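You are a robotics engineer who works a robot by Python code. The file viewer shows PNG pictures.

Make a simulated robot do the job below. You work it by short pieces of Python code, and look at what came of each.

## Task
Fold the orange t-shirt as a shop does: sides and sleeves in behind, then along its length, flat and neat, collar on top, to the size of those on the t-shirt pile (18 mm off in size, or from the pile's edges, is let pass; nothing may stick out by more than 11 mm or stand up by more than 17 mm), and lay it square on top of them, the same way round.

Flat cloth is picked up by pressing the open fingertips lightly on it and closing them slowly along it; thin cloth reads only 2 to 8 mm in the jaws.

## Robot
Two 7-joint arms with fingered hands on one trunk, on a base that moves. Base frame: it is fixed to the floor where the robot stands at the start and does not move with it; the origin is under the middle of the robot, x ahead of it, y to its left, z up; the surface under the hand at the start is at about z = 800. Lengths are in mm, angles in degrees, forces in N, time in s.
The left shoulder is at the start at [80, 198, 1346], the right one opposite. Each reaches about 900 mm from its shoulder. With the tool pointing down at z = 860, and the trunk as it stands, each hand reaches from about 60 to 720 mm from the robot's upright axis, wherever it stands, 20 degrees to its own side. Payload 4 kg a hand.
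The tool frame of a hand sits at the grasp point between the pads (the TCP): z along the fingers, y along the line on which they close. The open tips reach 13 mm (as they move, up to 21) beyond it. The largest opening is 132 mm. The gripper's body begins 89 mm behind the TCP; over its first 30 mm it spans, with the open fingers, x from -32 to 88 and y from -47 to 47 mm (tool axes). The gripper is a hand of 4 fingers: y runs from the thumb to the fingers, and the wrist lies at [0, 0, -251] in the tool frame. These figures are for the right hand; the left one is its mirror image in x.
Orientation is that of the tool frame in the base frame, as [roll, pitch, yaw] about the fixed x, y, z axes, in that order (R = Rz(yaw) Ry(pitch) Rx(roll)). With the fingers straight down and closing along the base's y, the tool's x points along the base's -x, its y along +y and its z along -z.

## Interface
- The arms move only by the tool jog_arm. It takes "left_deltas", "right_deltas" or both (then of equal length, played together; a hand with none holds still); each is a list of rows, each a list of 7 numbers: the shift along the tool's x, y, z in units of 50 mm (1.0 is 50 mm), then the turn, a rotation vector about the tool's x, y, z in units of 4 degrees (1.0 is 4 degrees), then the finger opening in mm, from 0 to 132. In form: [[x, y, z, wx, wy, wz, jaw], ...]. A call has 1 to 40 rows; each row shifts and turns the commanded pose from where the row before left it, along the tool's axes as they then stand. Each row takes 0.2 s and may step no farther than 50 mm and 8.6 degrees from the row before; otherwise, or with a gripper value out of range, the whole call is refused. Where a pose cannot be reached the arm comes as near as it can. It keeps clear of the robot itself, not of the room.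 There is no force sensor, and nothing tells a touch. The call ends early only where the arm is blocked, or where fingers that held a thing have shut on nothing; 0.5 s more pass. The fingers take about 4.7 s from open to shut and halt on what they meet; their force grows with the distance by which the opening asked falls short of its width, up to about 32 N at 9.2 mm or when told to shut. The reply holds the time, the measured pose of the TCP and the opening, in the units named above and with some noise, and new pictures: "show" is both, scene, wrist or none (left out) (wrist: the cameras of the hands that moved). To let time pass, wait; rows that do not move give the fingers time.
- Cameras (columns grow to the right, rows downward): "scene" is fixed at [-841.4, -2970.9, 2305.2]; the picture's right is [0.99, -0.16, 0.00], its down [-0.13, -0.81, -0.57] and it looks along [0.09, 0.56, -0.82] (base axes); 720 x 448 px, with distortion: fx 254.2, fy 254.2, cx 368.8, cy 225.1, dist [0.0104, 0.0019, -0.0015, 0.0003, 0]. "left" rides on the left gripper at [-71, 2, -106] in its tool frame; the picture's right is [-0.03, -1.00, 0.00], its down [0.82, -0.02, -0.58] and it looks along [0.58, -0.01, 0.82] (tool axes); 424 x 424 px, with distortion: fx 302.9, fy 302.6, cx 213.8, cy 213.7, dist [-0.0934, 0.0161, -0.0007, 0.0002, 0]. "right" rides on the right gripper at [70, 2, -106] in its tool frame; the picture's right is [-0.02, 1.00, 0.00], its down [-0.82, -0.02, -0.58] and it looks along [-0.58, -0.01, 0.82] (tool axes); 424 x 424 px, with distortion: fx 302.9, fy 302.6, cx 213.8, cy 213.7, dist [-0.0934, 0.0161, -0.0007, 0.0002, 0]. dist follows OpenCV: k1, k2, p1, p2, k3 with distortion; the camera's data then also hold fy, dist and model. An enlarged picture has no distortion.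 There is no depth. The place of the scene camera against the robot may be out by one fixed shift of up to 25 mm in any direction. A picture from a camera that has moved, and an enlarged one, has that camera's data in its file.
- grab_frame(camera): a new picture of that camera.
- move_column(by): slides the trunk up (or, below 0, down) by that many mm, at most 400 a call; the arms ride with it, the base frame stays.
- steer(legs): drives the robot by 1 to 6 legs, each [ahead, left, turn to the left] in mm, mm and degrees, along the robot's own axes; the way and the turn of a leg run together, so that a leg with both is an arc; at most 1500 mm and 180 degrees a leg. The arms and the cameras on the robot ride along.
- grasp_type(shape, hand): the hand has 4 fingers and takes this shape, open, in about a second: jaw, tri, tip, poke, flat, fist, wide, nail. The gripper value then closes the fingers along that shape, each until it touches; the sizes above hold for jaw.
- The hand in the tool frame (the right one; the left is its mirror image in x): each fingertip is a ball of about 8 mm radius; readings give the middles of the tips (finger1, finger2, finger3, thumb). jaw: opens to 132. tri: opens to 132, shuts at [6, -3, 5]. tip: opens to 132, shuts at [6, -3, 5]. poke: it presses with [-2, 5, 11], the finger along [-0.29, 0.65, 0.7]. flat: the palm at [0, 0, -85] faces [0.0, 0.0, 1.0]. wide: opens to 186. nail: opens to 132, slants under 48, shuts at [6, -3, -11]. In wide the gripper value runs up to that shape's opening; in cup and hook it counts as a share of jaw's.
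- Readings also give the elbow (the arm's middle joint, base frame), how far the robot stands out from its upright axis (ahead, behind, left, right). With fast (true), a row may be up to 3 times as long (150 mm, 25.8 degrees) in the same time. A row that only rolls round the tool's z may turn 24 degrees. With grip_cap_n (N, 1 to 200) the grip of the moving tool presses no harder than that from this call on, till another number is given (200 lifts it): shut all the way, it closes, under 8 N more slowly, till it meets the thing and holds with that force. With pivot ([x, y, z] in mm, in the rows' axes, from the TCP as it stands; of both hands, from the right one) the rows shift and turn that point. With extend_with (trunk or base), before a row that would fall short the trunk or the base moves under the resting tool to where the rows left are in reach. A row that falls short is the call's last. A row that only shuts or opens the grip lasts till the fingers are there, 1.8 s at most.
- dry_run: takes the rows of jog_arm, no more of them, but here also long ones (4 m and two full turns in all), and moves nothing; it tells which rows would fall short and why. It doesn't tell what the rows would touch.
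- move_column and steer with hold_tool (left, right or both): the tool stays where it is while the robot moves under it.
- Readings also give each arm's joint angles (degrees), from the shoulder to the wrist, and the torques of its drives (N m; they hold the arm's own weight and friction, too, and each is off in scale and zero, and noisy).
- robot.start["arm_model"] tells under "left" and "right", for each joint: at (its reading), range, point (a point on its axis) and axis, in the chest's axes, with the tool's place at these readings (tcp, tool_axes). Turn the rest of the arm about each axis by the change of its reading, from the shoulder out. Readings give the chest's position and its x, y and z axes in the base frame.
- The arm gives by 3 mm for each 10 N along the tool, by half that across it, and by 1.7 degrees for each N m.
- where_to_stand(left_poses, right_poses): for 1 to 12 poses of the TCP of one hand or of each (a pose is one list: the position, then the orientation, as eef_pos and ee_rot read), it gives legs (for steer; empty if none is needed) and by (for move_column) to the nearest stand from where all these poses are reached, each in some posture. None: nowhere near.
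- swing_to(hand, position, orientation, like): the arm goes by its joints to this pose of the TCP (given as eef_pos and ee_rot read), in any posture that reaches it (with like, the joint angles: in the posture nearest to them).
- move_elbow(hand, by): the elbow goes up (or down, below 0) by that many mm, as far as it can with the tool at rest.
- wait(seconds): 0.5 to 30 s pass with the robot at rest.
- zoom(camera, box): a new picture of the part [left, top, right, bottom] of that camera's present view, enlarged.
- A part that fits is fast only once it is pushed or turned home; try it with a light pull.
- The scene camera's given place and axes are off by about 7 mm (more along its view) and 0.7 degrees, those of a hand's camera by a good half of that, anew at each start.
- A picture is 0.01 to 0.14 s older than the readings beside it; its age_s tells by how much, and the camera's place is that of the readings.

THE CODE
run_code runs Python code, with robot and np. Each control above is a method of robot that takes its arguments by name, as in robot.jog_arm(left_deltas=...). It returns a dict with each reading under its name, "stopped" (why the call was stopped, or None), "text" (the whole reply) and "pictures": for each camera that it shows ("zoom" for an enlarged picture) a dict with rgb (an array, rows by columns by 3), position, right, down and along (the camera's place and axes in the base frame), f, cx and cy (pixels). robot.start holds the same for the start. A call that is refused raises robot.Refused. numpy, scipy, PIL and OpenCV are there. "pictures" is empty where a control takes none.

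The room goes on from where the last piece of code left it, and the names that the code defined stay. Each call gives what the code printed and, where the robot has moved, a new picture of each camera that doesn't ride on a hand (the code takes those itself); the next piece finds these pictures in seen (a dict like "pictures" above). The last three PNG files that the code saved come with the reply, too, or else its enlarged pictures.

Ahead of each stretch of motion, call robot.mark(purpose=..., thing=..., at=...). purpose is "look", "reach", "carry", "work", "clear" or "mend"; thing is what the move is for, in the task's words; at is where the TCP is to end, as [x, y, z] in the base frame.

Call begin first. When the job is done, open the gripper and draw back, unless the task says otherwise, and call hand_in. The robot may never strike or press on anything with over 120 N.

Request:
begin()

```text
The code runs in /workdir/runs/start0.
clock: 0.0
left_eef_pos: [380.8, 75.4, 999.3]
left_ee_rot: [180.0, 0.0, 180.0]
left_grip_width: 132.0
left_shape: jaw
left_fingertips: [[-18.3, 73.7, 4.5], [18.2, 74.9, 4.8], [18.4, -73.9, 5.6], [-18.3, -74.5, 5.3]]
left_joint angles: [-22.1, -43.7, 93.7, 67.2, 109.3, 160.1, -138.6]
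left_joint torques: [0.13, 4.97, 10.02, 7.91, -0.07, 0.02, 0.01]
left_elbow: [113.0, 184.0, 1144.0]
right_eef_pos: [333.7, -198.8, 998.9]
right_ee_rot: [180.0, -0.1, 180.0]
right_grip_width: 132.0
right_shape: jaw
right_fingertips: [[17.6, 74.3, 4.6], [-17.9, 74.2, 5.3], [-18.2, -73.5, 5.1], [18.3, -74.0, 5.0]]
right_joint angles: [0.2, -61.9, 91.7, 88.2, 105.8, 163.9, 15.6]
right_joint torques: [0.07, 2.42, 9.88, 6.52, -0.02, 0.03, 0.02]
right_elbow: [47.0, -197.0, 1139.0]
trunk travel left (down, up): [-756.0, 84.0]
robot x, y, heading: [3.2, -1.0, -0.3]
stands out: [480.0, 280.0, 310.0, 280.0]
chest position: [1.1, -0.3, 1346.0]
chest axes: [[1.0, 0.0, -0.0008], [0.0, 1.0, 0.0002], [0.0008, -0.0002, 1.0]]
at 0 s; pictures: scene
```

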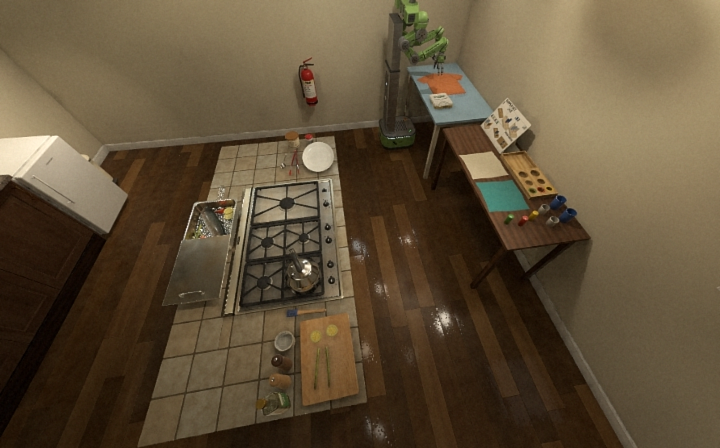

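```python
from PIL import Image
import cv2, json
def save(p,name):
    Image.fromarray(p['rgb']).save(name)
z=robot.zoom(camera='scene',box=[395,40,505,130])
print(z['text'])
zz=z['pictures']['zoom']
print({k:(v if k!='rgb' else v.shape) for k,v in zz.items()})
save(zz,'z0.png')
l=robot.grab_frame(camera='left'); r=robot.grab_frame(camera='right')
save(l['pictures']['left'],'l0.png'); save(r['pictures']['right'],'r0.png')
print({k:(v if k!='rgb' else v.shape) for k,v in l['pictures']['left'].items()})
print(robot.start.keys())
print(robot.start['arm_model'])
```

```text
5.06 times; it has an f, cx and cy of its own
{'position': array([ -841.4, -2970.9,  2305.2]), 'right': array([ 0.9869, -0.1615,  0.    ]), 'down': array([-0.1327, -0.8108, -0.5701]), 'along': array([ 0.0921,  0.5626, -0.8216]), 'f': 1285.4, 'cx': -47.8, 'cy': 927.1, 'age_s': 0.103, 'rgb': (450, 720, 3)}
{'position': array([ 451.2,   78. , 1104.8]), 'right': array([ 0.0239, -0.9997,  0.0017]), 'down': array([-0.8156, -0.0185,  0.5782]), 'along': array([-0.578 , -0.0152, -0.8159]), 'f': 302.9, 'cx': 213.8, 'cy': 213.7, 'fy': 302.6, 'dist': array([-0.0934,  0.0161, -0.0007,  0.0002,  0.    ]), 'model': 'radial', 'age_s': 0.091, 'rgb': (424, 424, 3)}
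dict_keys(['stopped', 'text', 'clock', 'left_eef_pos', 'left_ee_rot', 'left_grip_width', 'left_shape', 'left_fingertips', 'left_joint angles', 'left_joint torques', 'left_elbow', 'right_eef_pos', 'right_ee_rot', 'right_grip_width', 'right_shape', 'right_fingertips', 'right_joint angles', 'right_joint torques', 'right_elbow', 'trunk travel left (down, up)', 'robot x, y, heading', 'stands out', 'chest position', 'chest axes', 'pictures', 'arm_model'])
{'left': {'at': [-22.09, -43.74, 93.65, 67.17, 109.34, 160.13, -138.61], 'range': [[-107.0, 107.0], [-66.0, 124.0], [-26.0, 95.0], [2.0, 147.0], [-164.0, 164.0], [-164.0, 164.0], [-172.0, 172.0]], 'point': [[78.8, 197.8, 100.2], [78.9, 197.8, 0.2], [-28.6, 241.5, -121.3], [112.0, 184.4, -201.7], [207.7, 145.5, -189.3], [378.8, 76.1, -94.6], [378.9, 76.0, -164.6]], 'axis': [[-0.0008, 0.0002, 1.0], [-0.3761, -0.9266, -0.0001], [-0.3761, -0.9266, -0.0001], [-0.3761, -0.9266, -0.0001], [-0.8246, 0.3347, -0.456], [-0.6499, 0.5731, 0.4991], [-0.0009, 0.0008, 1.0]], 'slides': [False, False, False, False, False, False, False], 'tcp': [379.1, 75.9, -346.0], 'tool_axes': [[-1.0, 0.0003, -0.0009], [0.0003, 1.0, -0.0008], [0.0009, -0.0008, -1.0]]}, 'right': {'at': [0.22, -61.88, 91.69, 88.22, 105.81, 163.86, 15.57], 'range': [[-107.0, 107.0], [-66.0, 124.0], [-26.0, 95.0], [2.0, 147.0], [-164.0, 164.0], [-164.0, 164.0], [-172.0, 172.0]], 'point': [[78.8, -197.2, 100.3], [78.9, -197.2, 0.2], [-69.2, -196.7, -79.0], [45.7, -197.2, -206.7], [148.8, -197.5, -192.6], [331.9, -198.2, -94.9], [331.9, -198.2, -164.9]], 'axis': [[0.0008, -0.0002, -1.0], [-0.0038, -1.0, 0.0002], [-0.0038, -1.0, 0.0002], [-0.0038, -1.0, 0.0002], [0.8823, -0.0032, 0.4707], [0.8343, 0.2327, -0.4997], [0.0007, -0.0005, -1.0]], 'slides': [False, False, False, False, False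, False, False], 'tcp': [332.0, -198.3, -346.3], 'tool_axes': [[-1.0, -0.0006, -0.0007], [-0.0006, 1.0, -0.0005], [0.0007, -0.0005, -1.0]]}}
at 0 s; pictures: z0.png, l0.png, r0.png
```

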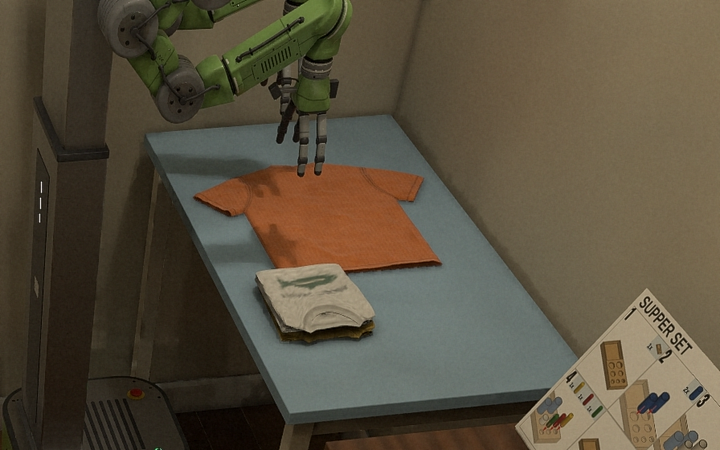

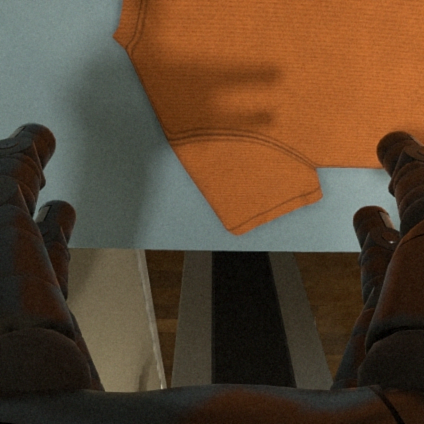

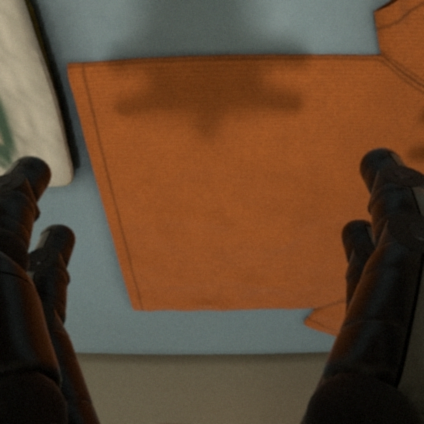

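```python
def proj(p,P):
    P=np.asarray(P,float); d=P-np.array(p['position'])
    x=d@p['right']; y=d@p['down']; zc=d@p['along']
    u=x/zc; v=y/zc
    if 'dist' in p and p['dist'] is not None:
        k1,k2,p1,p2,k3=p['dist']; r2=u*u+v*v
        rad=1+k1*r2+k2*r2*r2+k3*r2**3
        u,v=u*rad+2*p1*u*v+p2*(r2+2*u*u), v*rad+p1*(r2+2*v*v)+2*p2*u*v
        bad=(r2>1.6)|(zc<=0)
    else: bad=zc<=0
    U=p['cx']+p['f']*u; V=p['cy']+p.get('fy',p['f'])*v
    return np.where(bad,-1e4,U),np.where(bad,-1e4,V)
def ray(p,u,v):
    K=np.array([[p['f'],0,p['cx']],[0,p.get('fy',p['f']),p['cy']],[0,0,1]])
    D=np.array(p['dist']) if 'dist' in p else np.zeros(5)
    n=cv2.undistortPoints(np.array([[[u,v]]],float),K,D)[0,0]
    d=n[0]*np.array(p['right'])+n[1]*np.array(p['down'])+np.array(p['along'])
    return np.array(p['position']),d/np.linalg.norm(d)
def onz(p,u,v,z=800):
    o,d=ray(p,u,v); return o+d*(z-o[2])/d[2]
def tri(obs):
    A=np.zeros((3,3));b=np.zeros(3)
    for p,u,v in obs:
        o,d=ray(p,u,v);M=np.eye(3)-np.outer(d,d);A+=M;b+=M@o
    X=np.linalg.solve(A,b)
    res=[np.linalg.norm(np.cross(X-ray(p,u,v)[0],ray(p,u,v)[1])) for p,u,v in obs]
    return X,res
def ortho(p,z=800,xr=(150,850),yr=(-600,300),s=1.0,grid=50):
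    # picture up = +x, picture right = -y
    xs=np.arange(xr[1],xr[0],-1/s); ys=np.arange(yr[1],yr[0],-1/s)
    X,Y=np.meshgrid(xs,ys,indexing='ij')
    U,V=proj(p,np.stack([X,Y,np.full_like(X,z)],-1))
    im=cv2.remap(p['rgb'],U.astype(np.float32),V.astype(np.float32),cv2.INTER_CUBIC)
    if grid:
        ov=im.copy()
        for x in range(int(np.ceil(xr[0]/grid)*grid),xr[1]+1,grid):
            r=int(round((xr[1]-x)*s)); cv2.line(ov,(0,r),(im.shape[1],r),(255,255,255),1)
        for y in range(int(np.ceil(yr[0]/grid)*grid),yr[1]+1,grid):
            c=int(round((yr[1]-y)*s)); cv2.line(ov,(c,0),(c,im.shape[0]),(255,255,255),1)
        im=cv2.addWeighted(ov,0.25,im,0.75,0)
        for x in range(int(np.ceil(xr[0]/grid)*grid),xr[1]+1,grid):
            r=int(round((xr[1]-x)*s)); cv2.putText(im,str(x),(2,r-2),0,0.38,(255,255,0),1)
        for y in range(int(np.ceil(yr[0]/grid)*grid),yr[1]+1,grid):
            c=int(round((yr[1]-y)*s)); cv2.putText(im,str(y),(c+2,12),0,0.38,(255,255,0),1)
    return im
L0=l['pictures']['left']; R0=r['pictures']['right']
z=robot.zoom(camera='scene',box=[410,60,480,116]); Z1=z['pictures']['zoom']; print(z['text'],Z1['rgb'].shape)
save(Z1,'z1.png')
Image.fromarray(ortho(Z1)).save('o1.png')
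a=ortho(L0);b=ortho(R0)
Image.fromarray(np.hstack([a,b])).save('o2.png')
```

```text
8.12 times; it has an f, cx and cy of its own (450, 720, 3)
at 0 s; pictures: z1.png, o1.png, o2.png
```

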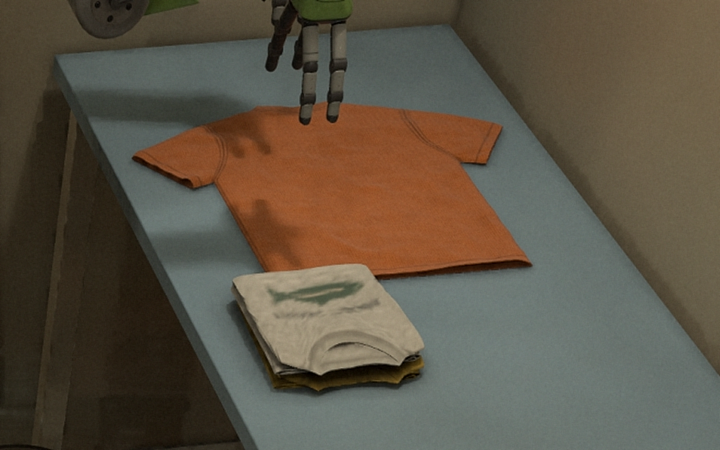

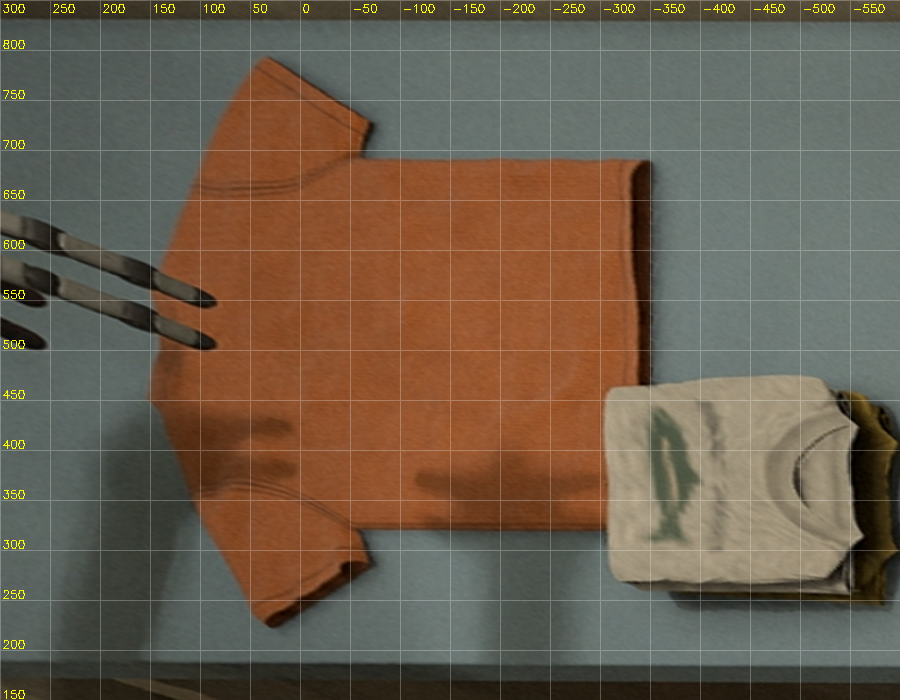

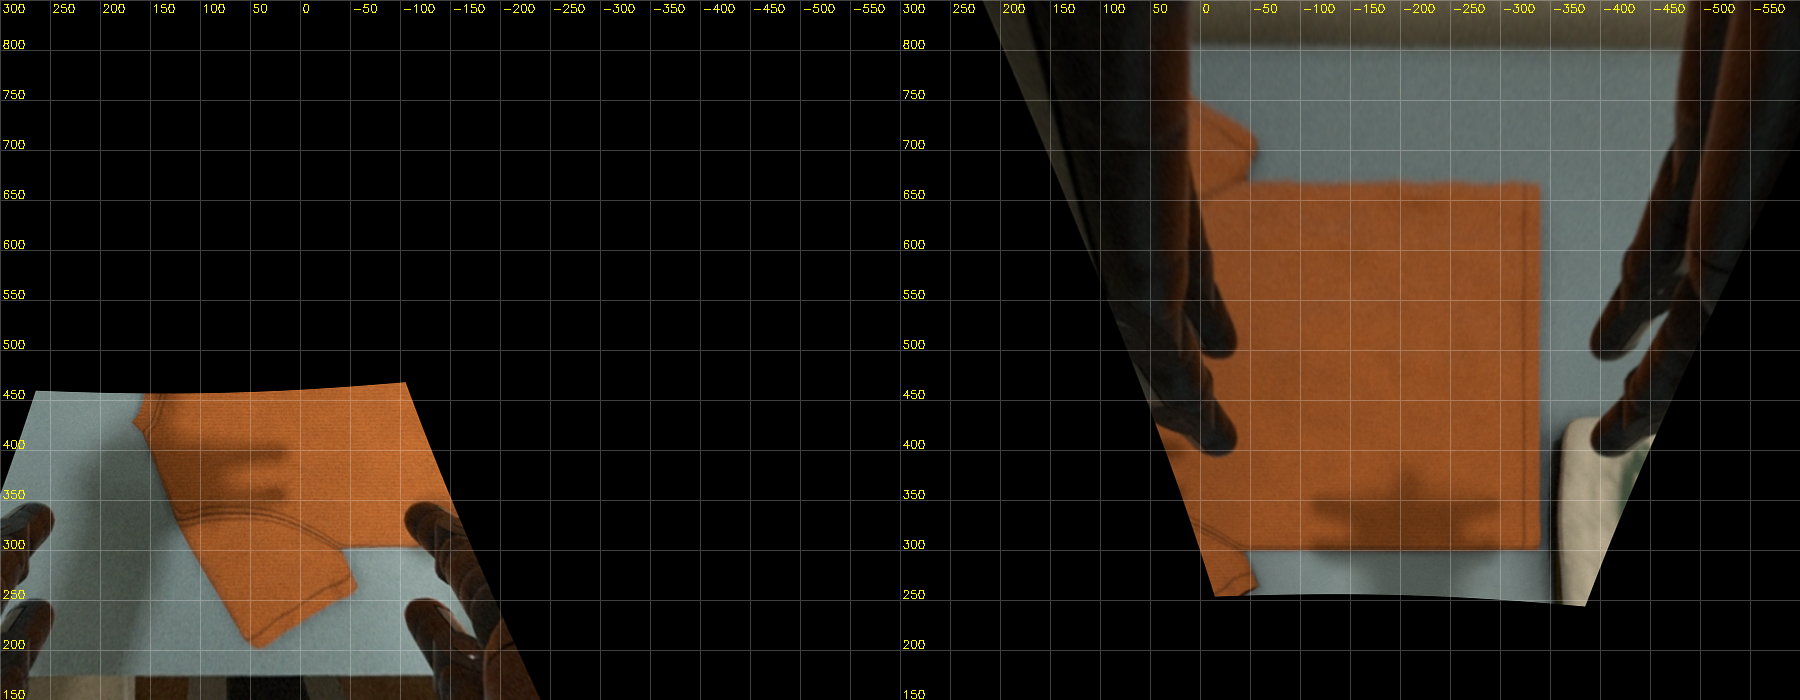

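```python
def zavg(box,n=4,cam='scene',gain=1.0):
    ims=[]
    for i in range(n):
        p=robot.zoom(camera=cam,box=box)['pictures']['zoom']; ims.append(p['rgb'].astype(float))
    p=dict(p); p['rgb']=np.clip(np.mean(ims,0)*gain,0,255).astype(np.uint8); return p
ZP=zavg([425,88,457,112],6,gain=1.5)
Image.fromarray(ZP['rgb']).resize((1440,900),Image.BICUBIC).save('zp.png')
ZS=zavg([415,68,471,100],6,gain=1.5)
Image.fromarray(ZS['rgb']).resize((1440,900),Image.BICUBIC).save('zs.png')
ZR=zavg([0,0,160,320],3,cam='right',gain=1.5)
save(ZR,'zr.png')
print(ZP['f'],ZS['f'],ZR['rgb'].shape, robot.wait.__doc__ if hasattr(robot,'wait') else '')
```

```text
4061.9 3287.1 (424, 424, 3) None
at 0 s; pictures: zp.png, zs.png, zr.png
```

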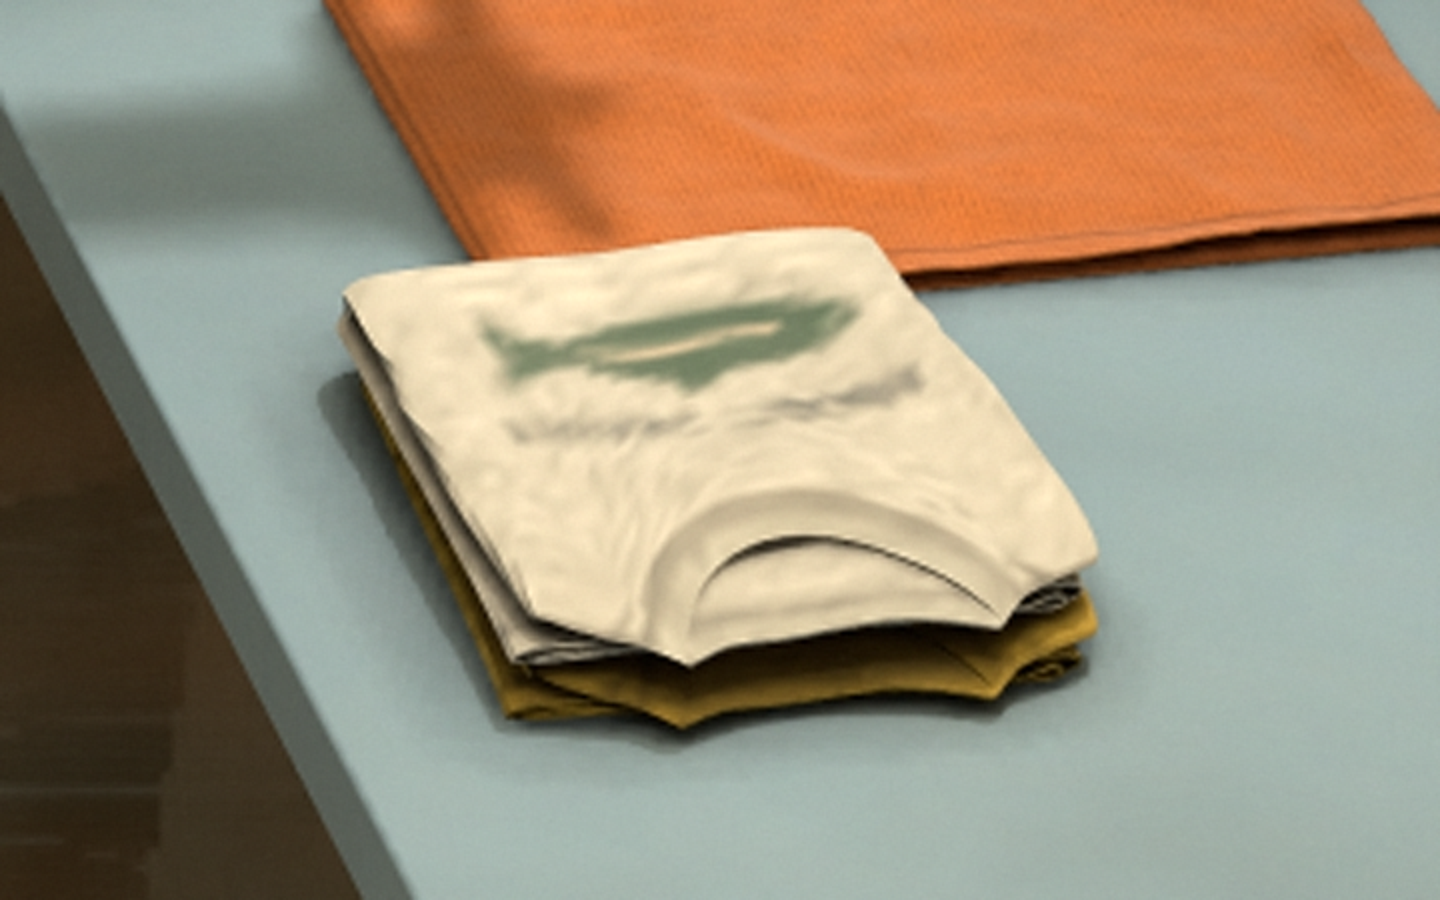

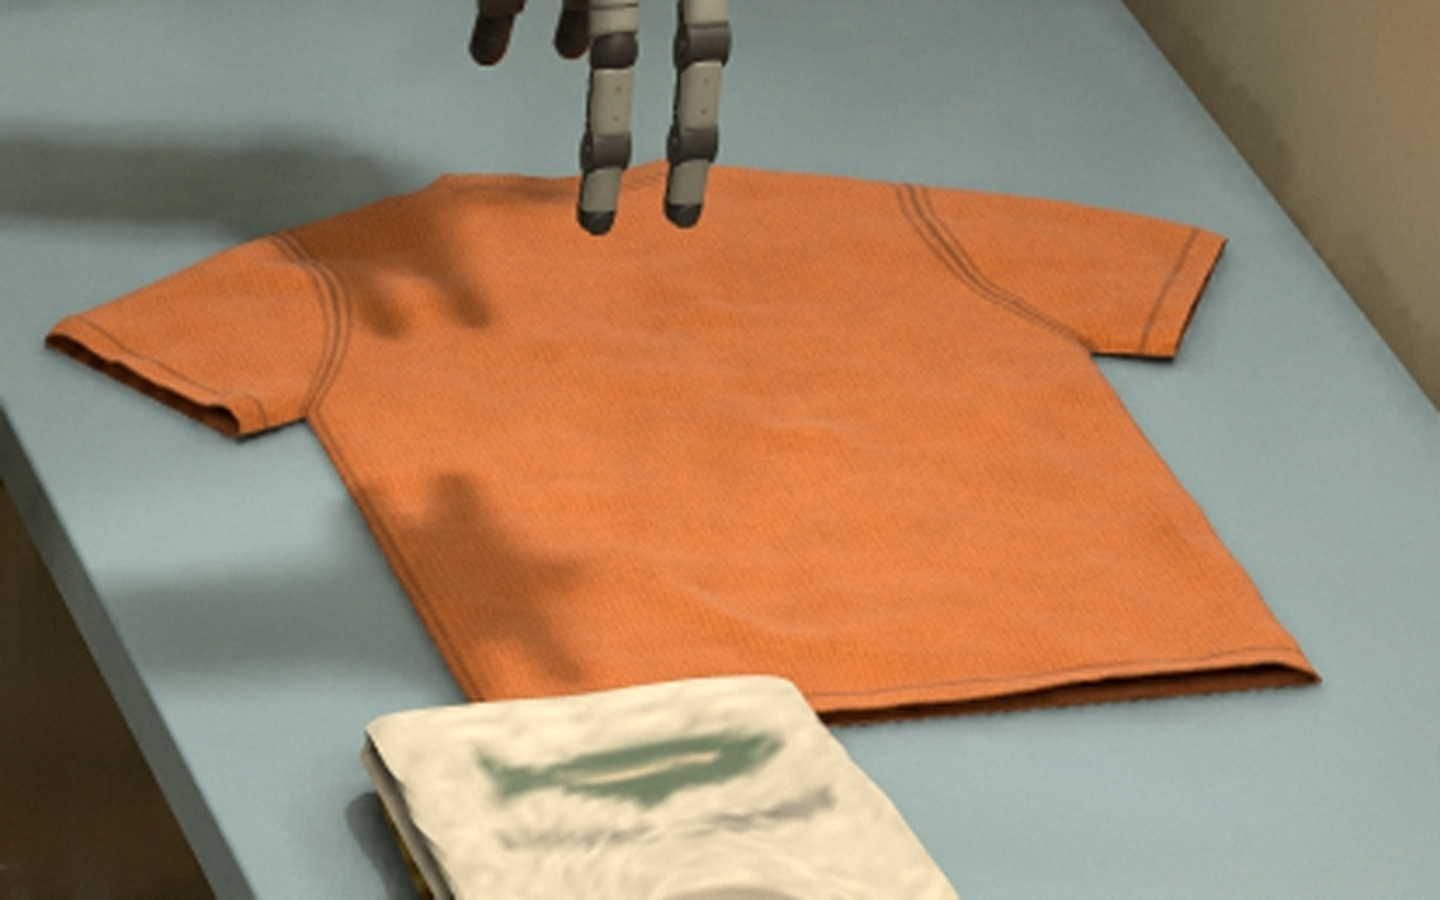

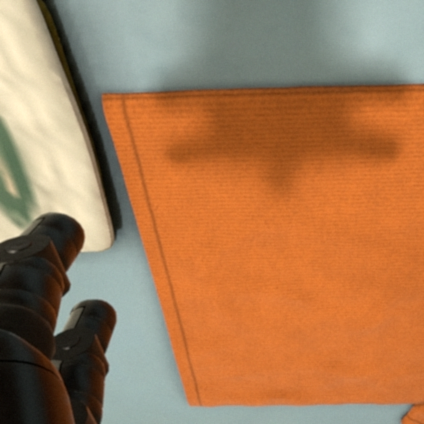

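```python
from scipy.optimize import least_squares
from scipy.spatial.transform import Rotation as Rot
def rpy(e): return Rot.from_euler('xyz',e,degrees=True).as_matrix()
pts=[((45,345),onz(L0,235,235,802)),((241,437),onz(L0,323,198,802)),((303,417),onz(L0,318,168,802)),
     ((1321,682),onz(R0,134,310,802)),((1173,360),onz(R0,304,321,802)),((446,175),onz(L0,112,36,803)),
     ((596,216),[315.6,-273,994]),((683,208),[352,-273,994]),((488,47),[362.4,1.4,994]),((572,40),[399,1.4,994])]
for a,b in pts: print(a,np.round(b,1))
print('R0 armpit',onz(R0,378,55,802),'R0 sleeve corner',onz(R0,374,11,802),'hem near',onz(R0,67,64,802))
print(tri([(L0,318,168),(R0,378,55)]),tri([(L0,323,198),(R0,374,11)]))
def corr(p,c):
    q=dict(p); Rm=Rot.from_rotvec(c[3:6]).as_matrix()
    q['position']=np.array(p['position'])+c[:3]
    for k in ('right','down','along'): q[k]=Rm@np.array(p[k])
    return q
def res(c):
    q=corr(ZS,c); o=[]
    for (u,v),P in pts:
        U,V=proj(q,np.array(P)); o+=[U-(u/2-0.25),V-(v/2-0.25)]
    return np.r_[o,c[:3]/15,c[3:]/0.012]
s=least_squares(res,np.zeros(6),x_scale=[10,10,10,.01,.01,.01]); CS=s.x; print(CS,np.round(res(CS),1))
ZSc=corr(ZS,CS); ZPc=corr(ZP,CS)
for n,(u,v) in dict(ftip=(1228,240),farm=(1091,353),fneck=(665,160),nneck=(446,175),fsh=(905,184),nsh=(277,236),fhem=(1321,682),fsl=(1173,360)).items(): print(n,onz(ZSc,u/2-.25,v/2-.25,802).round(0))
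for zt in (800,845,850,855):
    print(zt,[onz(ZPc,u/2-.25,v/2-.25,zt).round(0)[:2] for u,v in [(343,292),(860,230),(1098,555),(1003,628),(692,665),(535,615),(508,716),(1085,668),(520,662)]])
Image.fromarray(ortho(ZPc,z=850,xr=(180,520),yr=(-680,-300),s=2.5,grid=20)).save('op.png')
Image.fromarray(ortho(R0,z=850,xr=(180,520),yr=(-680,-300),s=2.5,grid=20)).save('op2.png')
```

```text
(45, 345) [203.6  44.2 802. ]
(241, 437) [262.7 -57.7 802. ]
(303, 417) [302.1 -42.9 802. ]
(1321, 682) [ 664.1 -336.9  802. ]
(1173, 360) [701.3 -57.2 802. ]
(446, 175) [428.8 167.4 803. ]
(596, 216) [ 315.6 -273.   994. ]
(683, 208) [ 352 -273  994]
(488, 47) [362.4   1.4 994. ]
(572, 40) [399.    1.4 994. ]
R0 armpit [299.86931754 -45.8712771  802.        ] R0 sleeve corner [264.04108043 -58.05885022 802.        ] hem near [ 300.89436387 -336.52530195  802.        ]
(array([300.34787318, -44.20211901, 798.5622928 ]), [np.float64(0.0696393578739702), np.float64(0.06963935787398948)]) (array([263.53022715, -57.82730893, 802.42353443]), [np.float64(0.6398096115979809), np.float64(0.6398096115980013)])
[-8.45682633e+01 -1.28646621e+02  3.51060907e+01  2.01130342e-02
  1.36282383e-02 -8.34826139e-03] [ 14.2  17.6   7.   16.4  11.5  14.7 -14.1  -2.4 -16.4   8.7  -0.5  20.
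  -1.3  11.7  -4.2  11.6   3.9 -47.5   0.6 -47.8  -5.6  -8.6   2.3   1.7
   1.1  -0.7]
ftip [795.  66. 802.]
farm [687. -30. 802.]
fneck [555. 203. 802.]
nneck [444. 210. 802.]
fsh [662. 154. 802.]
nsh [342. 165. 802.]
fhem [ 675. -344.  802.]
fsl [723. -44. 802.]
800 [array([ 243., -293.]), array([ 441., -289.]), array([ 446., -519.]), array([ 397., -557.]), array([ 284., -559.]), array([ 241., -517.]), array([ 212., -577.]), array([ 416., -587.]), array([ 227., -545.])]
845 [array([ 209., -375.]), array([ 401., -371.]), array([ 406., -594.]), array([ 359., -632.]), array([ 249., -633.]), array([ 207., -592.]), array([ 178., -651.]), array([ 377., -661.]), array([ 193., -620.])]
850 [array([ 205., -384.]), array([ 397., -380.]), array([ 402., -602.]), array([ 354., -640.]), array([ 245., -641.]), array([ 203., -601.]), array([ 175., -659.]), array([ 372., -669.]), array([ 189., -628.])]
855 [array([ 201., -393.]), array([ 393., -389.]), array([ 397., -611.]), array([ 350., -648.]), array([ 241., -649.]), array([ 200., -609.]), array([ 171., -667.]), array([ 368., -677.]), array([ 185., -636.])]
at 0 s; pictures: op.png, op2.png
```

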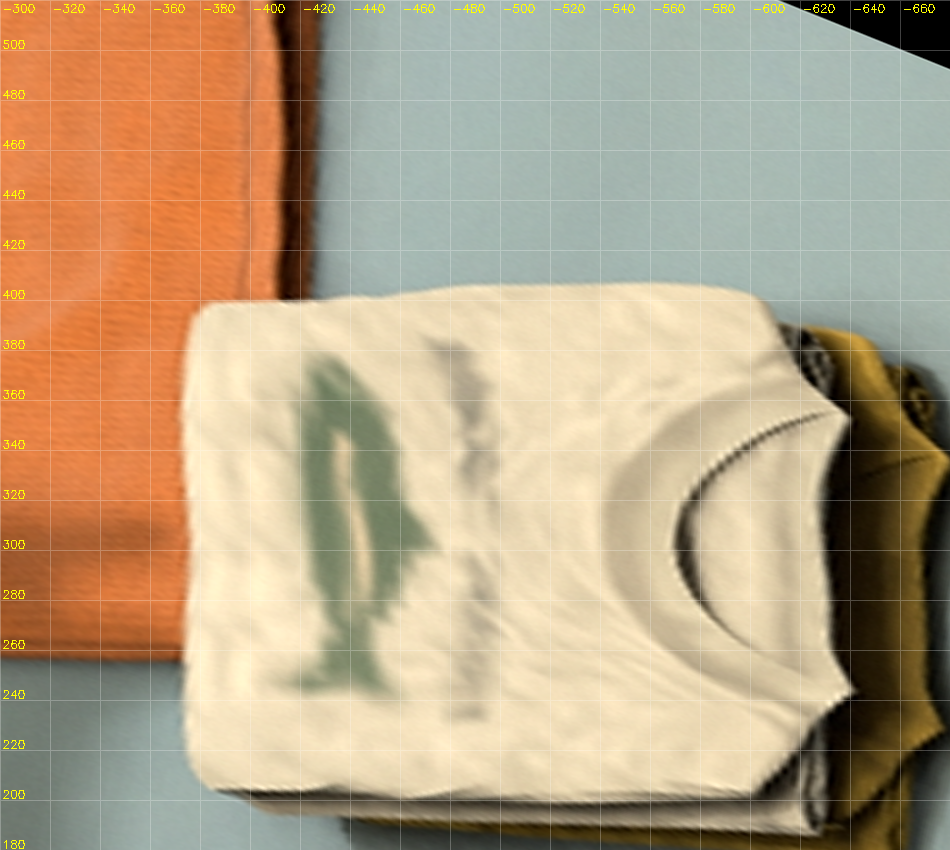

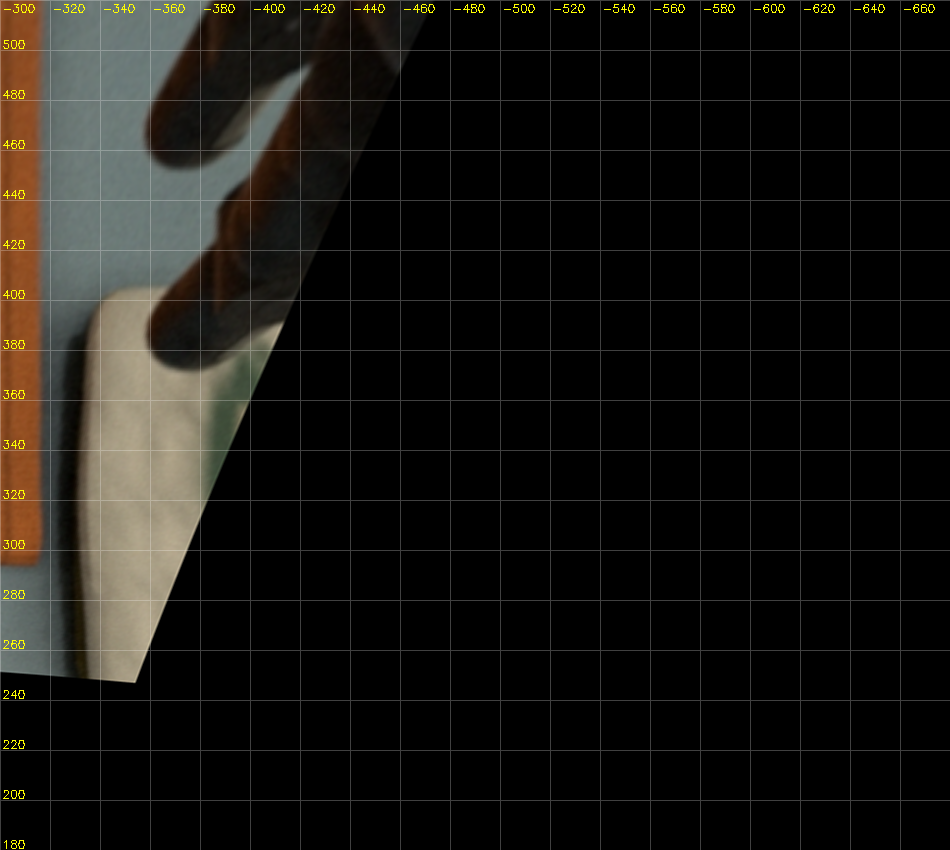

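```python
pts[8]=((488,47),[362.4,149.4,994]); pts[9]=((572,40),[399,149.4,994])
s=least_squares(res,np.zeros(6),x_scale=[10,10,10,.01,.01,.01]); CS=s.x; print(CS,np.round(res(CS),1))
ZSc=corr(ZS,CS); ZPc=corr(ZP,CS)
for n,(u,v) in dict(ftip=(1228,240),farm=(1091,353),fneck=(665,160),nneck=(446,175),fsh=(905,184),nsh=(277,236),fhem=(1321,682),fsl=(1173,360)).items(): print(n,onz(ZSc,u/2-.25,v/2-.25,802).round(0))
for zt in (800,835,840,845,850):
    print(zt,[tuple(onz(ZPc,u/2-.25,v/2-.25,zt).round(0)[:2].astype(int).tolist()) for u,v in [(343,292),(860,230),(1098,555),(1003,628),(692,665),(535,615),(508,716),(1085,668),(520,662)]])
ims=[]
for zt in (835,845):
    ims.append(np.vstack([ortho(ZPc,z=zt,xr=(200,460),yr=(-660,-320),s=2,grid=20),ortho(ZR,z=zt,xr=(200,460),yr=(-660,-320),s=2,grid=20)]))
Image.fromarray(np.hstack(ims)).save('op.png')
Image.fromarray(ortho(ZSc,z=803,xr=(160,820),yr=(-400,220),s=1.5,grid=50)).save('os.png')
```

```text
[-7.05375912e+01 -4.82631936e+02 -1.54212120e+02  9.77136236e-02
 -1.07057437e-02  3.57073378e-02] [ 39.8  29.5  25.   20.5  28.1  22.4 -29.1  -7.5 -20.5  35.1  18.6  55.5
   1.8   0.2  -3.3   2.2 -25.4 -76.9 -32.  -75.1  -4.7 -32.2 -10.3   8.1
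  -0.9   3. ]
ftip [840. 177. 802.]
farm [715.  41. 802.]
fneck [579. 328. 802.]
nneck [455. 323. 802.]
fsh [696. 277. 802.]
nsh [341. 251. 802.]
fhem [ 686. -357.  802.]
fsl [754.  26. 802.]
800 [(221, -342), (434, -315), (432, -595), (379, -647), (259, -660), (214, -614), (182, -689), (397, -681), (198, -649)]
835 [(191, -422), (400, -396), (397, -669), (345, -719), (228, -732), (185, -688), (153, -761), (363, -753), (169, -722)]
840 [(187, -434), (395, -407), (392, -680), (340, -730), (224, -742), (181, -698), (149, -771), (359, -763), (165, -732)]
845 [(183, -445), (390, -419), (387, -690), (336, -740), (220, -753), (177, -709), (145, -781), (354, -773), (161, -743)]
850 [(179, -457), (385, -431), (382, -701), (331, -751), (215, -763), (173, -719), (141, -791), (349, -783), (157, -753)]
at 0 s; pictures: op.png, os.png
```

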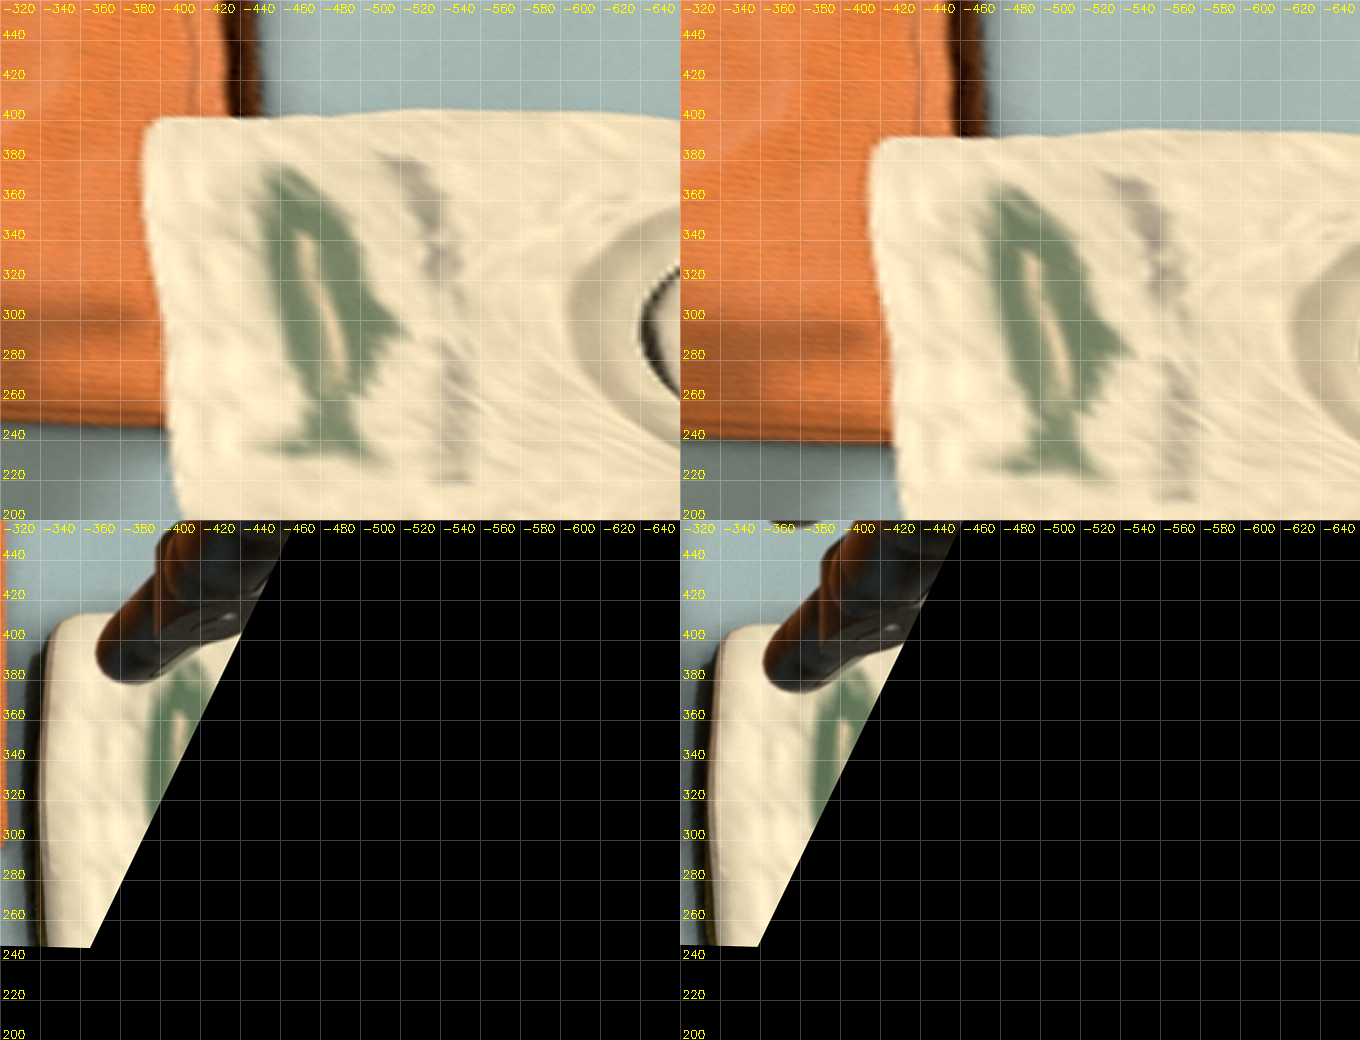

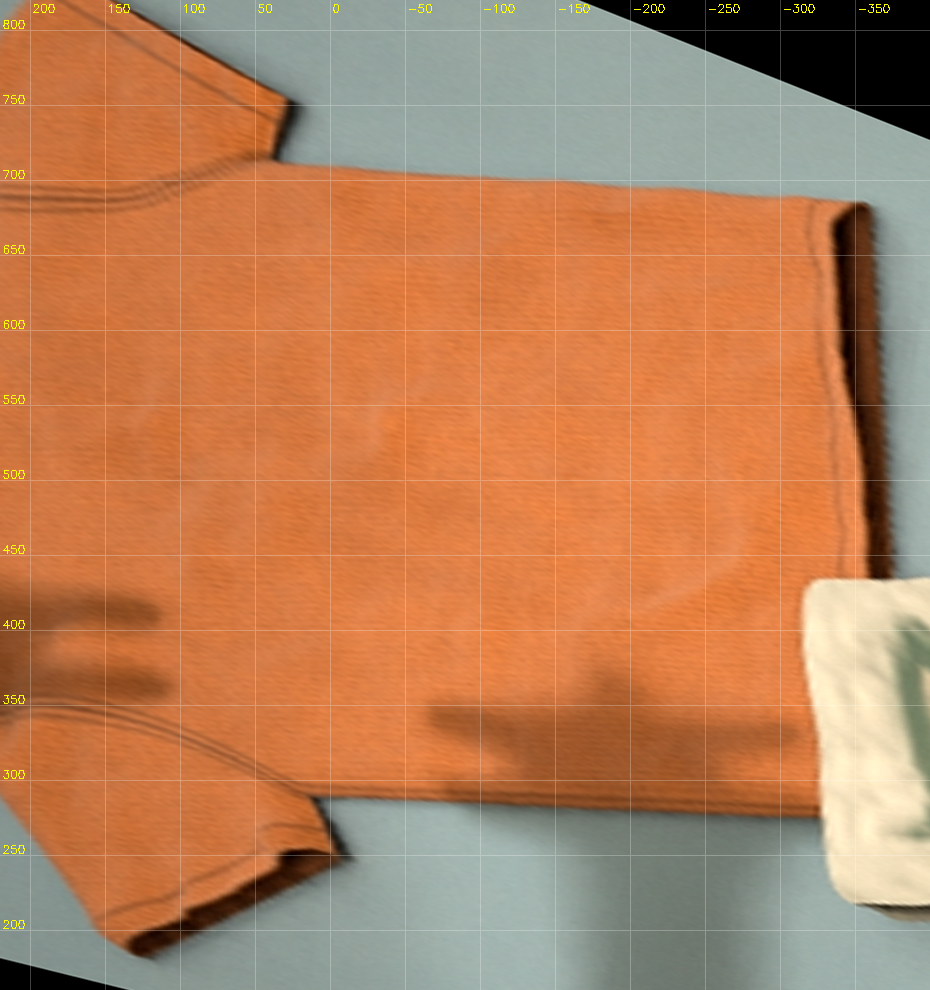

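```python
pts[8]=((488,47),[315.8,-124.5,994]); pts[9]=((572,40),[351.6,-124.5,994])
print([np.round(np.array(proj(ZS,np.array(P)))*2) for _,P in pts])
s=least_squares(res,np.zeros(6),x_scale=[10,10,10,.01,.01,.01]); CS=s.x; print(CS,np.round(res(CS),1))
ZSc=corr(ZS,CS); ZPc=corr(ZP,CS)
for n,(u,v) in dict(ftip=(1228,240),farm=(1091,353),fneck=(665,160),nneck=(446,175),fsh=(905,184),nsh=(277,236),fhem=(1321,682),fsl=(1173,360)).items(): print(n,onz(ZSc,u/2-.25,v/2-.25,802).round(0))
for zt in (800,835,840,845,850):
    print(zt,[tuple(onz(ZPc,u/2-.25,v/2-.25,zt).round(0)[:2].astype(int).tolist()) for u,v in [(343,292),(860,230),(1098,555),(1003,628),(692,665),(535,615),(508,716),(1085,668),(520,662)]])
ims=[]
for zt in (835,845):
    ims.append(np.vstack([ortho(ZPc,z=zt,xr=(200,460),yr=(-660,-320),s=2,grid=20),ortho(ZR,z=zt,xr=(200,460),yr=(-660,-320),s=2,grid=20)]))
Image.fromarray(np.hstack(ims)).save('op.png')
Image.fromarray(ortho(ZSc,z=803,xr=(160,820),yr=(-400,220),s=1.5,grid=50)).save('os.png')
```

```text
[array([ -4., 323.]), array([182., 423.]), array([257., 399.]), array([1255.,  668.]), array([1106.,  344.]), array([389., 155.]), array([532., 194.]), array([617., 187.]), array([424.,  26.]), array([506.,  20.])]
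[-1.47212481e+01  2.84365522e+01 -1.46574627e+00  6.04431589e-04
  3.54020330e-03 -8.92839539e-04] [ 2.8 -1.  -1.2  3.1  5.4  1.1  0.7  2.2 -2.2 -0.  -0.9 -1.5  0.  -1.
 -0.6 -0.7 -1.3 -1.1 -2.4 -1.1 -1.   1.9 -0.1  0.1  0.3 -0.1]
ftip [769.  44. 802.]
farm [669. -45. 802.]
fneck [536. 163. 802.]
nneck [430. 167. 802.]
fsh [640. 121. 802.]
nsh [335. 123. 802.]
fhem [ 665. -333.  802.]
fsl [703. -58. 802.]
800 [(249, -297), (439, -288), (450, -500), (403, -537), (294, -541), (252, -503), (225, -559), (422, -564), (239, -529)]
835 [(223, -359), (409, -350), (419, -557), (374, -593), (267, -597), (226, -560), (200, -615), (392, -620), (213, -586)]
840 [(220, -368), (405, -359), (415, -565), (370, -601), (264, -605), (223, -568), (196, -623), (388, -628), (210, -594)]
845 [(216, -376), (401, -368), (410, -573), (365, -609), (260, -613), (219, -576), (193, -631), (383, -635), (206, -602)]
850 [(212, -385), (396, -377), (406, -581), (361, -617), (256, -621), (215, -584), (189, -639), (379, -643), (202, -610)]
at 0 s; pictures: op.png, os.png
```

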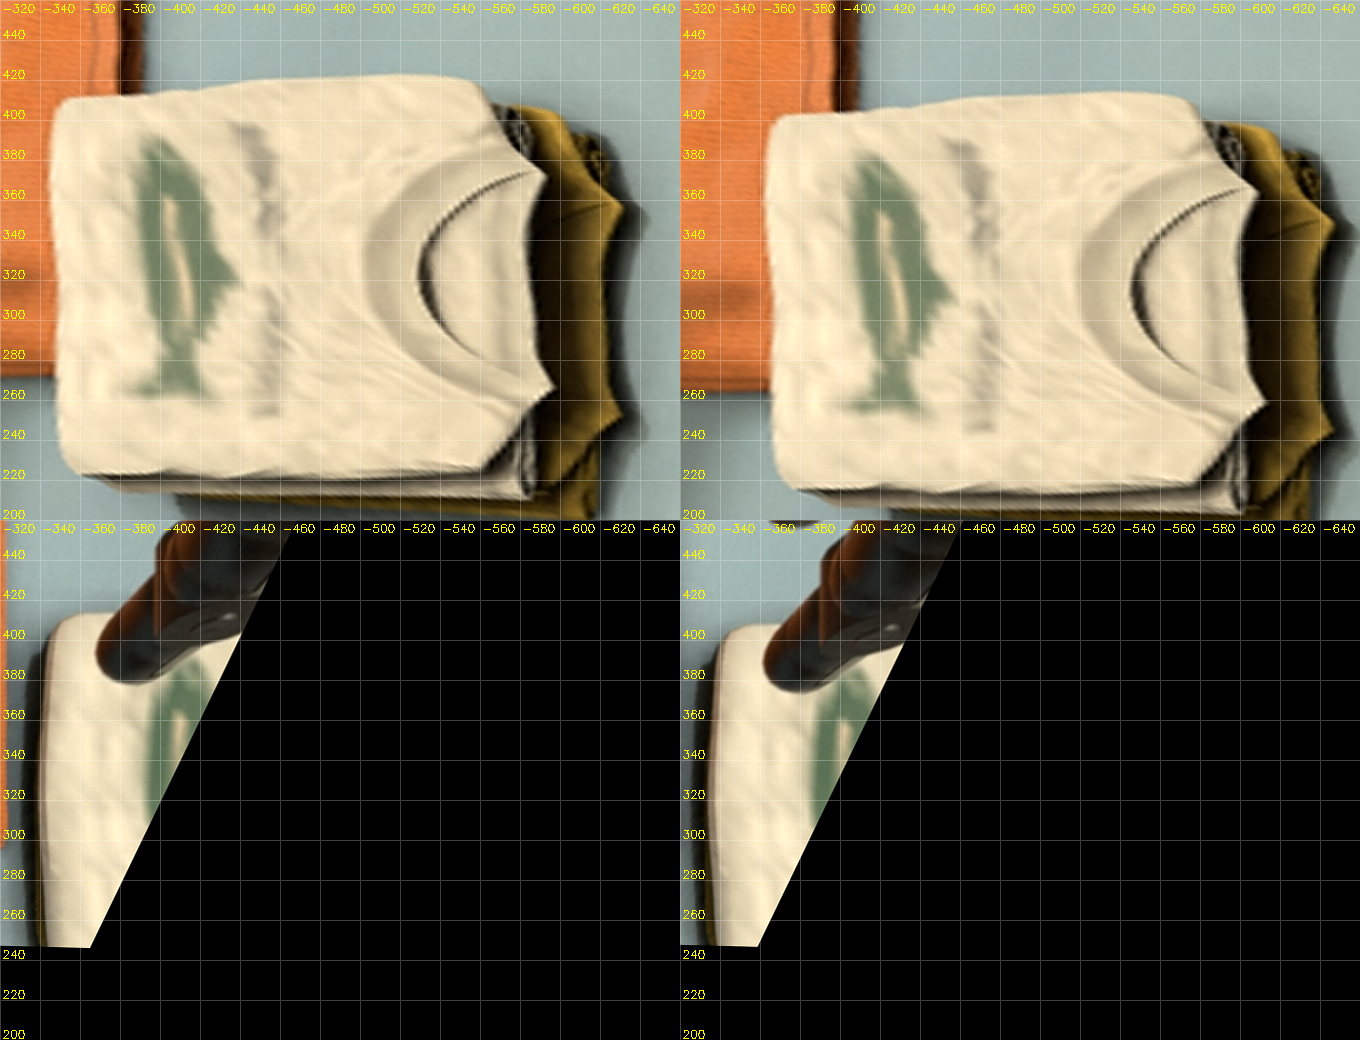

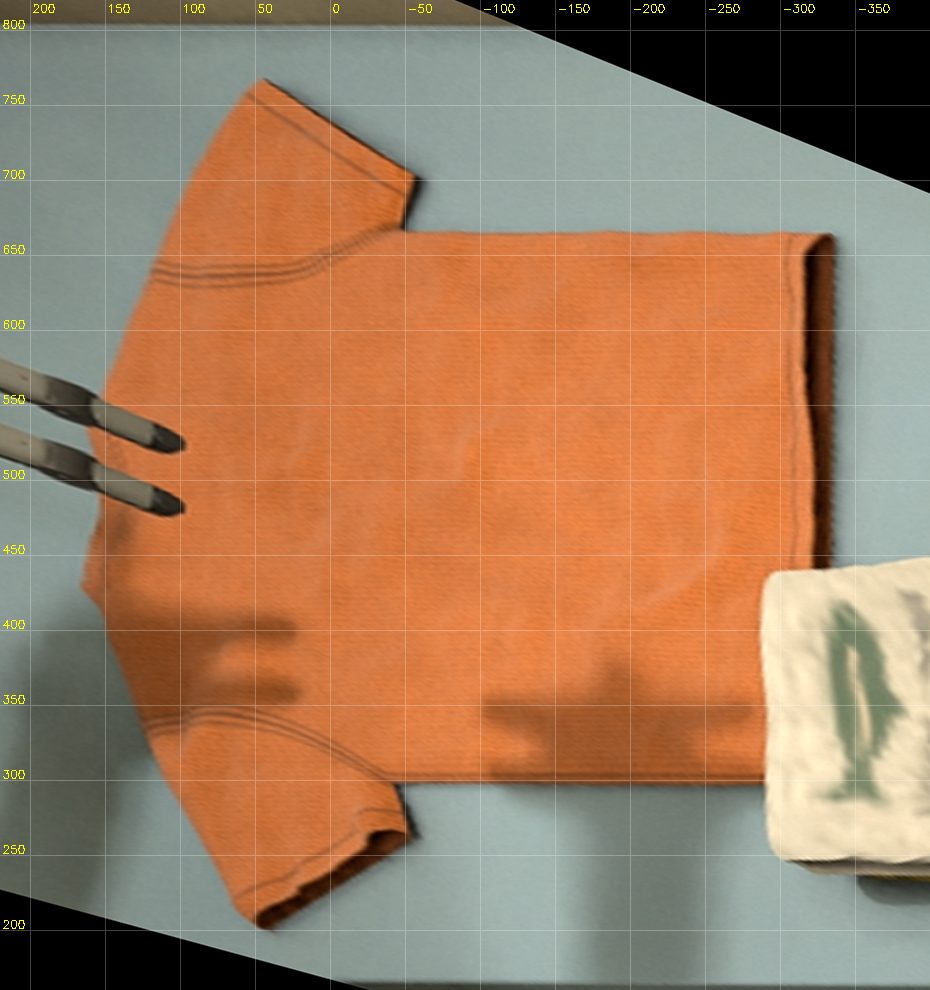

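```python
def Rd(yaw=0,tx=0,ty=0):
    # tool down; yaw = turn about Z from the start pose; then tilts about base X and base Y
    return Rot.from_euler('y',ty,degrees=True).as_matrix()@Rot.from_euler('x',tx,degrees=True).as_matrix()@Rot.from_euler('z',yaw,degrees=True).as_matrix()@rpy([180,0,180])
def eul(R): return Rot.from_matrix(R).as_euler('xyz',degrees=True)
def pose(p,R): return [float(v) for v in list(p)+list(eul(R))]
st=robot.start
CMD={h:[np.array(st[h+'_eef_pos'],float),rpy(st[h+'_ee_rot']),132.0] for h in('left','right')}
LAST=st
def rows_for(h,seq,start=None):
    p,R,g=start or CMD[h]; out=[]
    for q,Q,gg in seq:
        d=R.T@(np.array(q)-p)/50; w=Rot.from_matrix(R.T@Q).as_rotvec(degrees=True)/4
        out.append([float(v) for v in np.r_[d,w,gg]]); p,R=np.array(q,float),Q
    return out
def ease(n): 
    t=np.arange(1,n+1)/n; return 0.5*t+0.5*(1-np.cos(np.pi*t))/2
def line(a,b,n,e=True):
    ts=ease(n) if e else np.arange(1,n+1)/n
    rv=Rot.from_matrix(a[1].T@b[1]).as_rotvec()
    return [[np.array(a[0])+(np.array(b[0],float)-a[0])*t,a[1]@Rot.from_rotvec(rv*t).as_matrix(),a[2]+(b[2]-a[2])*t] for t in ts]
def show(r):
    print('t',r['clock'],'stopped',r['stopped'])
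    for h in('left','right'):
        print(h,'pos',r[h+'_eef_pos'],'cmd',np.round(CMD[h][0],1),'rot',r[h+'_ee_rot'],'grip',r[h+'_grip_width'])
        print('   tips',r[h+'_fingertips'],'\n   q',r[h+'_joint angles'],'tau',r[h+'_joint torques'])
    print('chest',r['chest position'],'base',r['robot x, y, heading'])
def go(L=None,R=None,dry=False,quiet=False,**kw):
    global LAST
    a={}
    if L: a['left_deltas']=rows_for('left',L)
    if R: a['right_deltas']=rows_for('right',R)
    if dry:
        r=robot.dry_run(**a); print(r['text']); return r
    r=robot.jog_arm(**a,**kw)
    if L: CMD['left']=[np.array(L[-1][0],float),L[-1][1],L[-1][2]]
    if R: CMD['right']=[np.array(R[-1][0],float),R[-1][1],R[-1][2]]
    LAST=r
    if not quiet: show(r)
    if r['stopped']: print(r['text'])
    return r
Lp=[pose([235,15,813],Rd(90)),pose([385,15,950],Rd(90)),pose([540,15,825],Rd(90)),pose([735,15,813],Rd(90)),pose([580,15,950],Rd(90)),pose([425,15,825],Rd(90))]
Rp=[pose([318,-305,813],Rd(90)),pose([385,-305,880],Rd(90)),pose([455,-305,820],Rd(90)),pose([650,-305,813],Rd(90)),pose([580,-305,880],Rd(90)),pose([510,-305,820],Rd(90))]
print(robot.where_to_stand(left_poses=Lp,right_poses=Rp)['text'])
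print(robot.where_to_stand(left_poses=Lp[:3],right_poses=Rp[:3])['text'])
def P6(p): return [np.array(p[:3]),rpy(p[3:]),30]
go([P6(p) for p in Lp],[P6(p) for p in Rp],dry=True);
```

```text
legs: [[150.0, -150.0, 0.0]]
by: 0.0
legs: [[75.0, 0.0, 0.0]]
by: 0.0
left hand would fall short: row 4, 5 (row 4: the arm is stretched; short by 98.0 mm and 0.0 degrees; another posture of the arm reaches the last pose; with extend_with the robot looks for a place from which the rows are in reach)
right hand would fall short: row 1, 2, 3, 4, 5, 6 (row 1: the arm would meet the robot's body; short by 164.0 mm and 68.0 degrees; another posture of the arm reaches the last pose; with extend_with the robot looks for a place from which the rows are in reach)
left fingertips at the last pose, as now bent (base frame): [[350.0, 33.0, 820.0], [350.0, -3.0, 820.0], [498.0, -3.0, 820.0], [498.0, 33.0, 820.0]]
right fingertips at the last pose, as now bent (base frame): [[435.0, -323.0, 816.0], [435.0, -287.0, 816.0], [583.0, -287.0, 816.0], [583.0, -323.0, 816.0]]
at 0 s; pictures: scene
```

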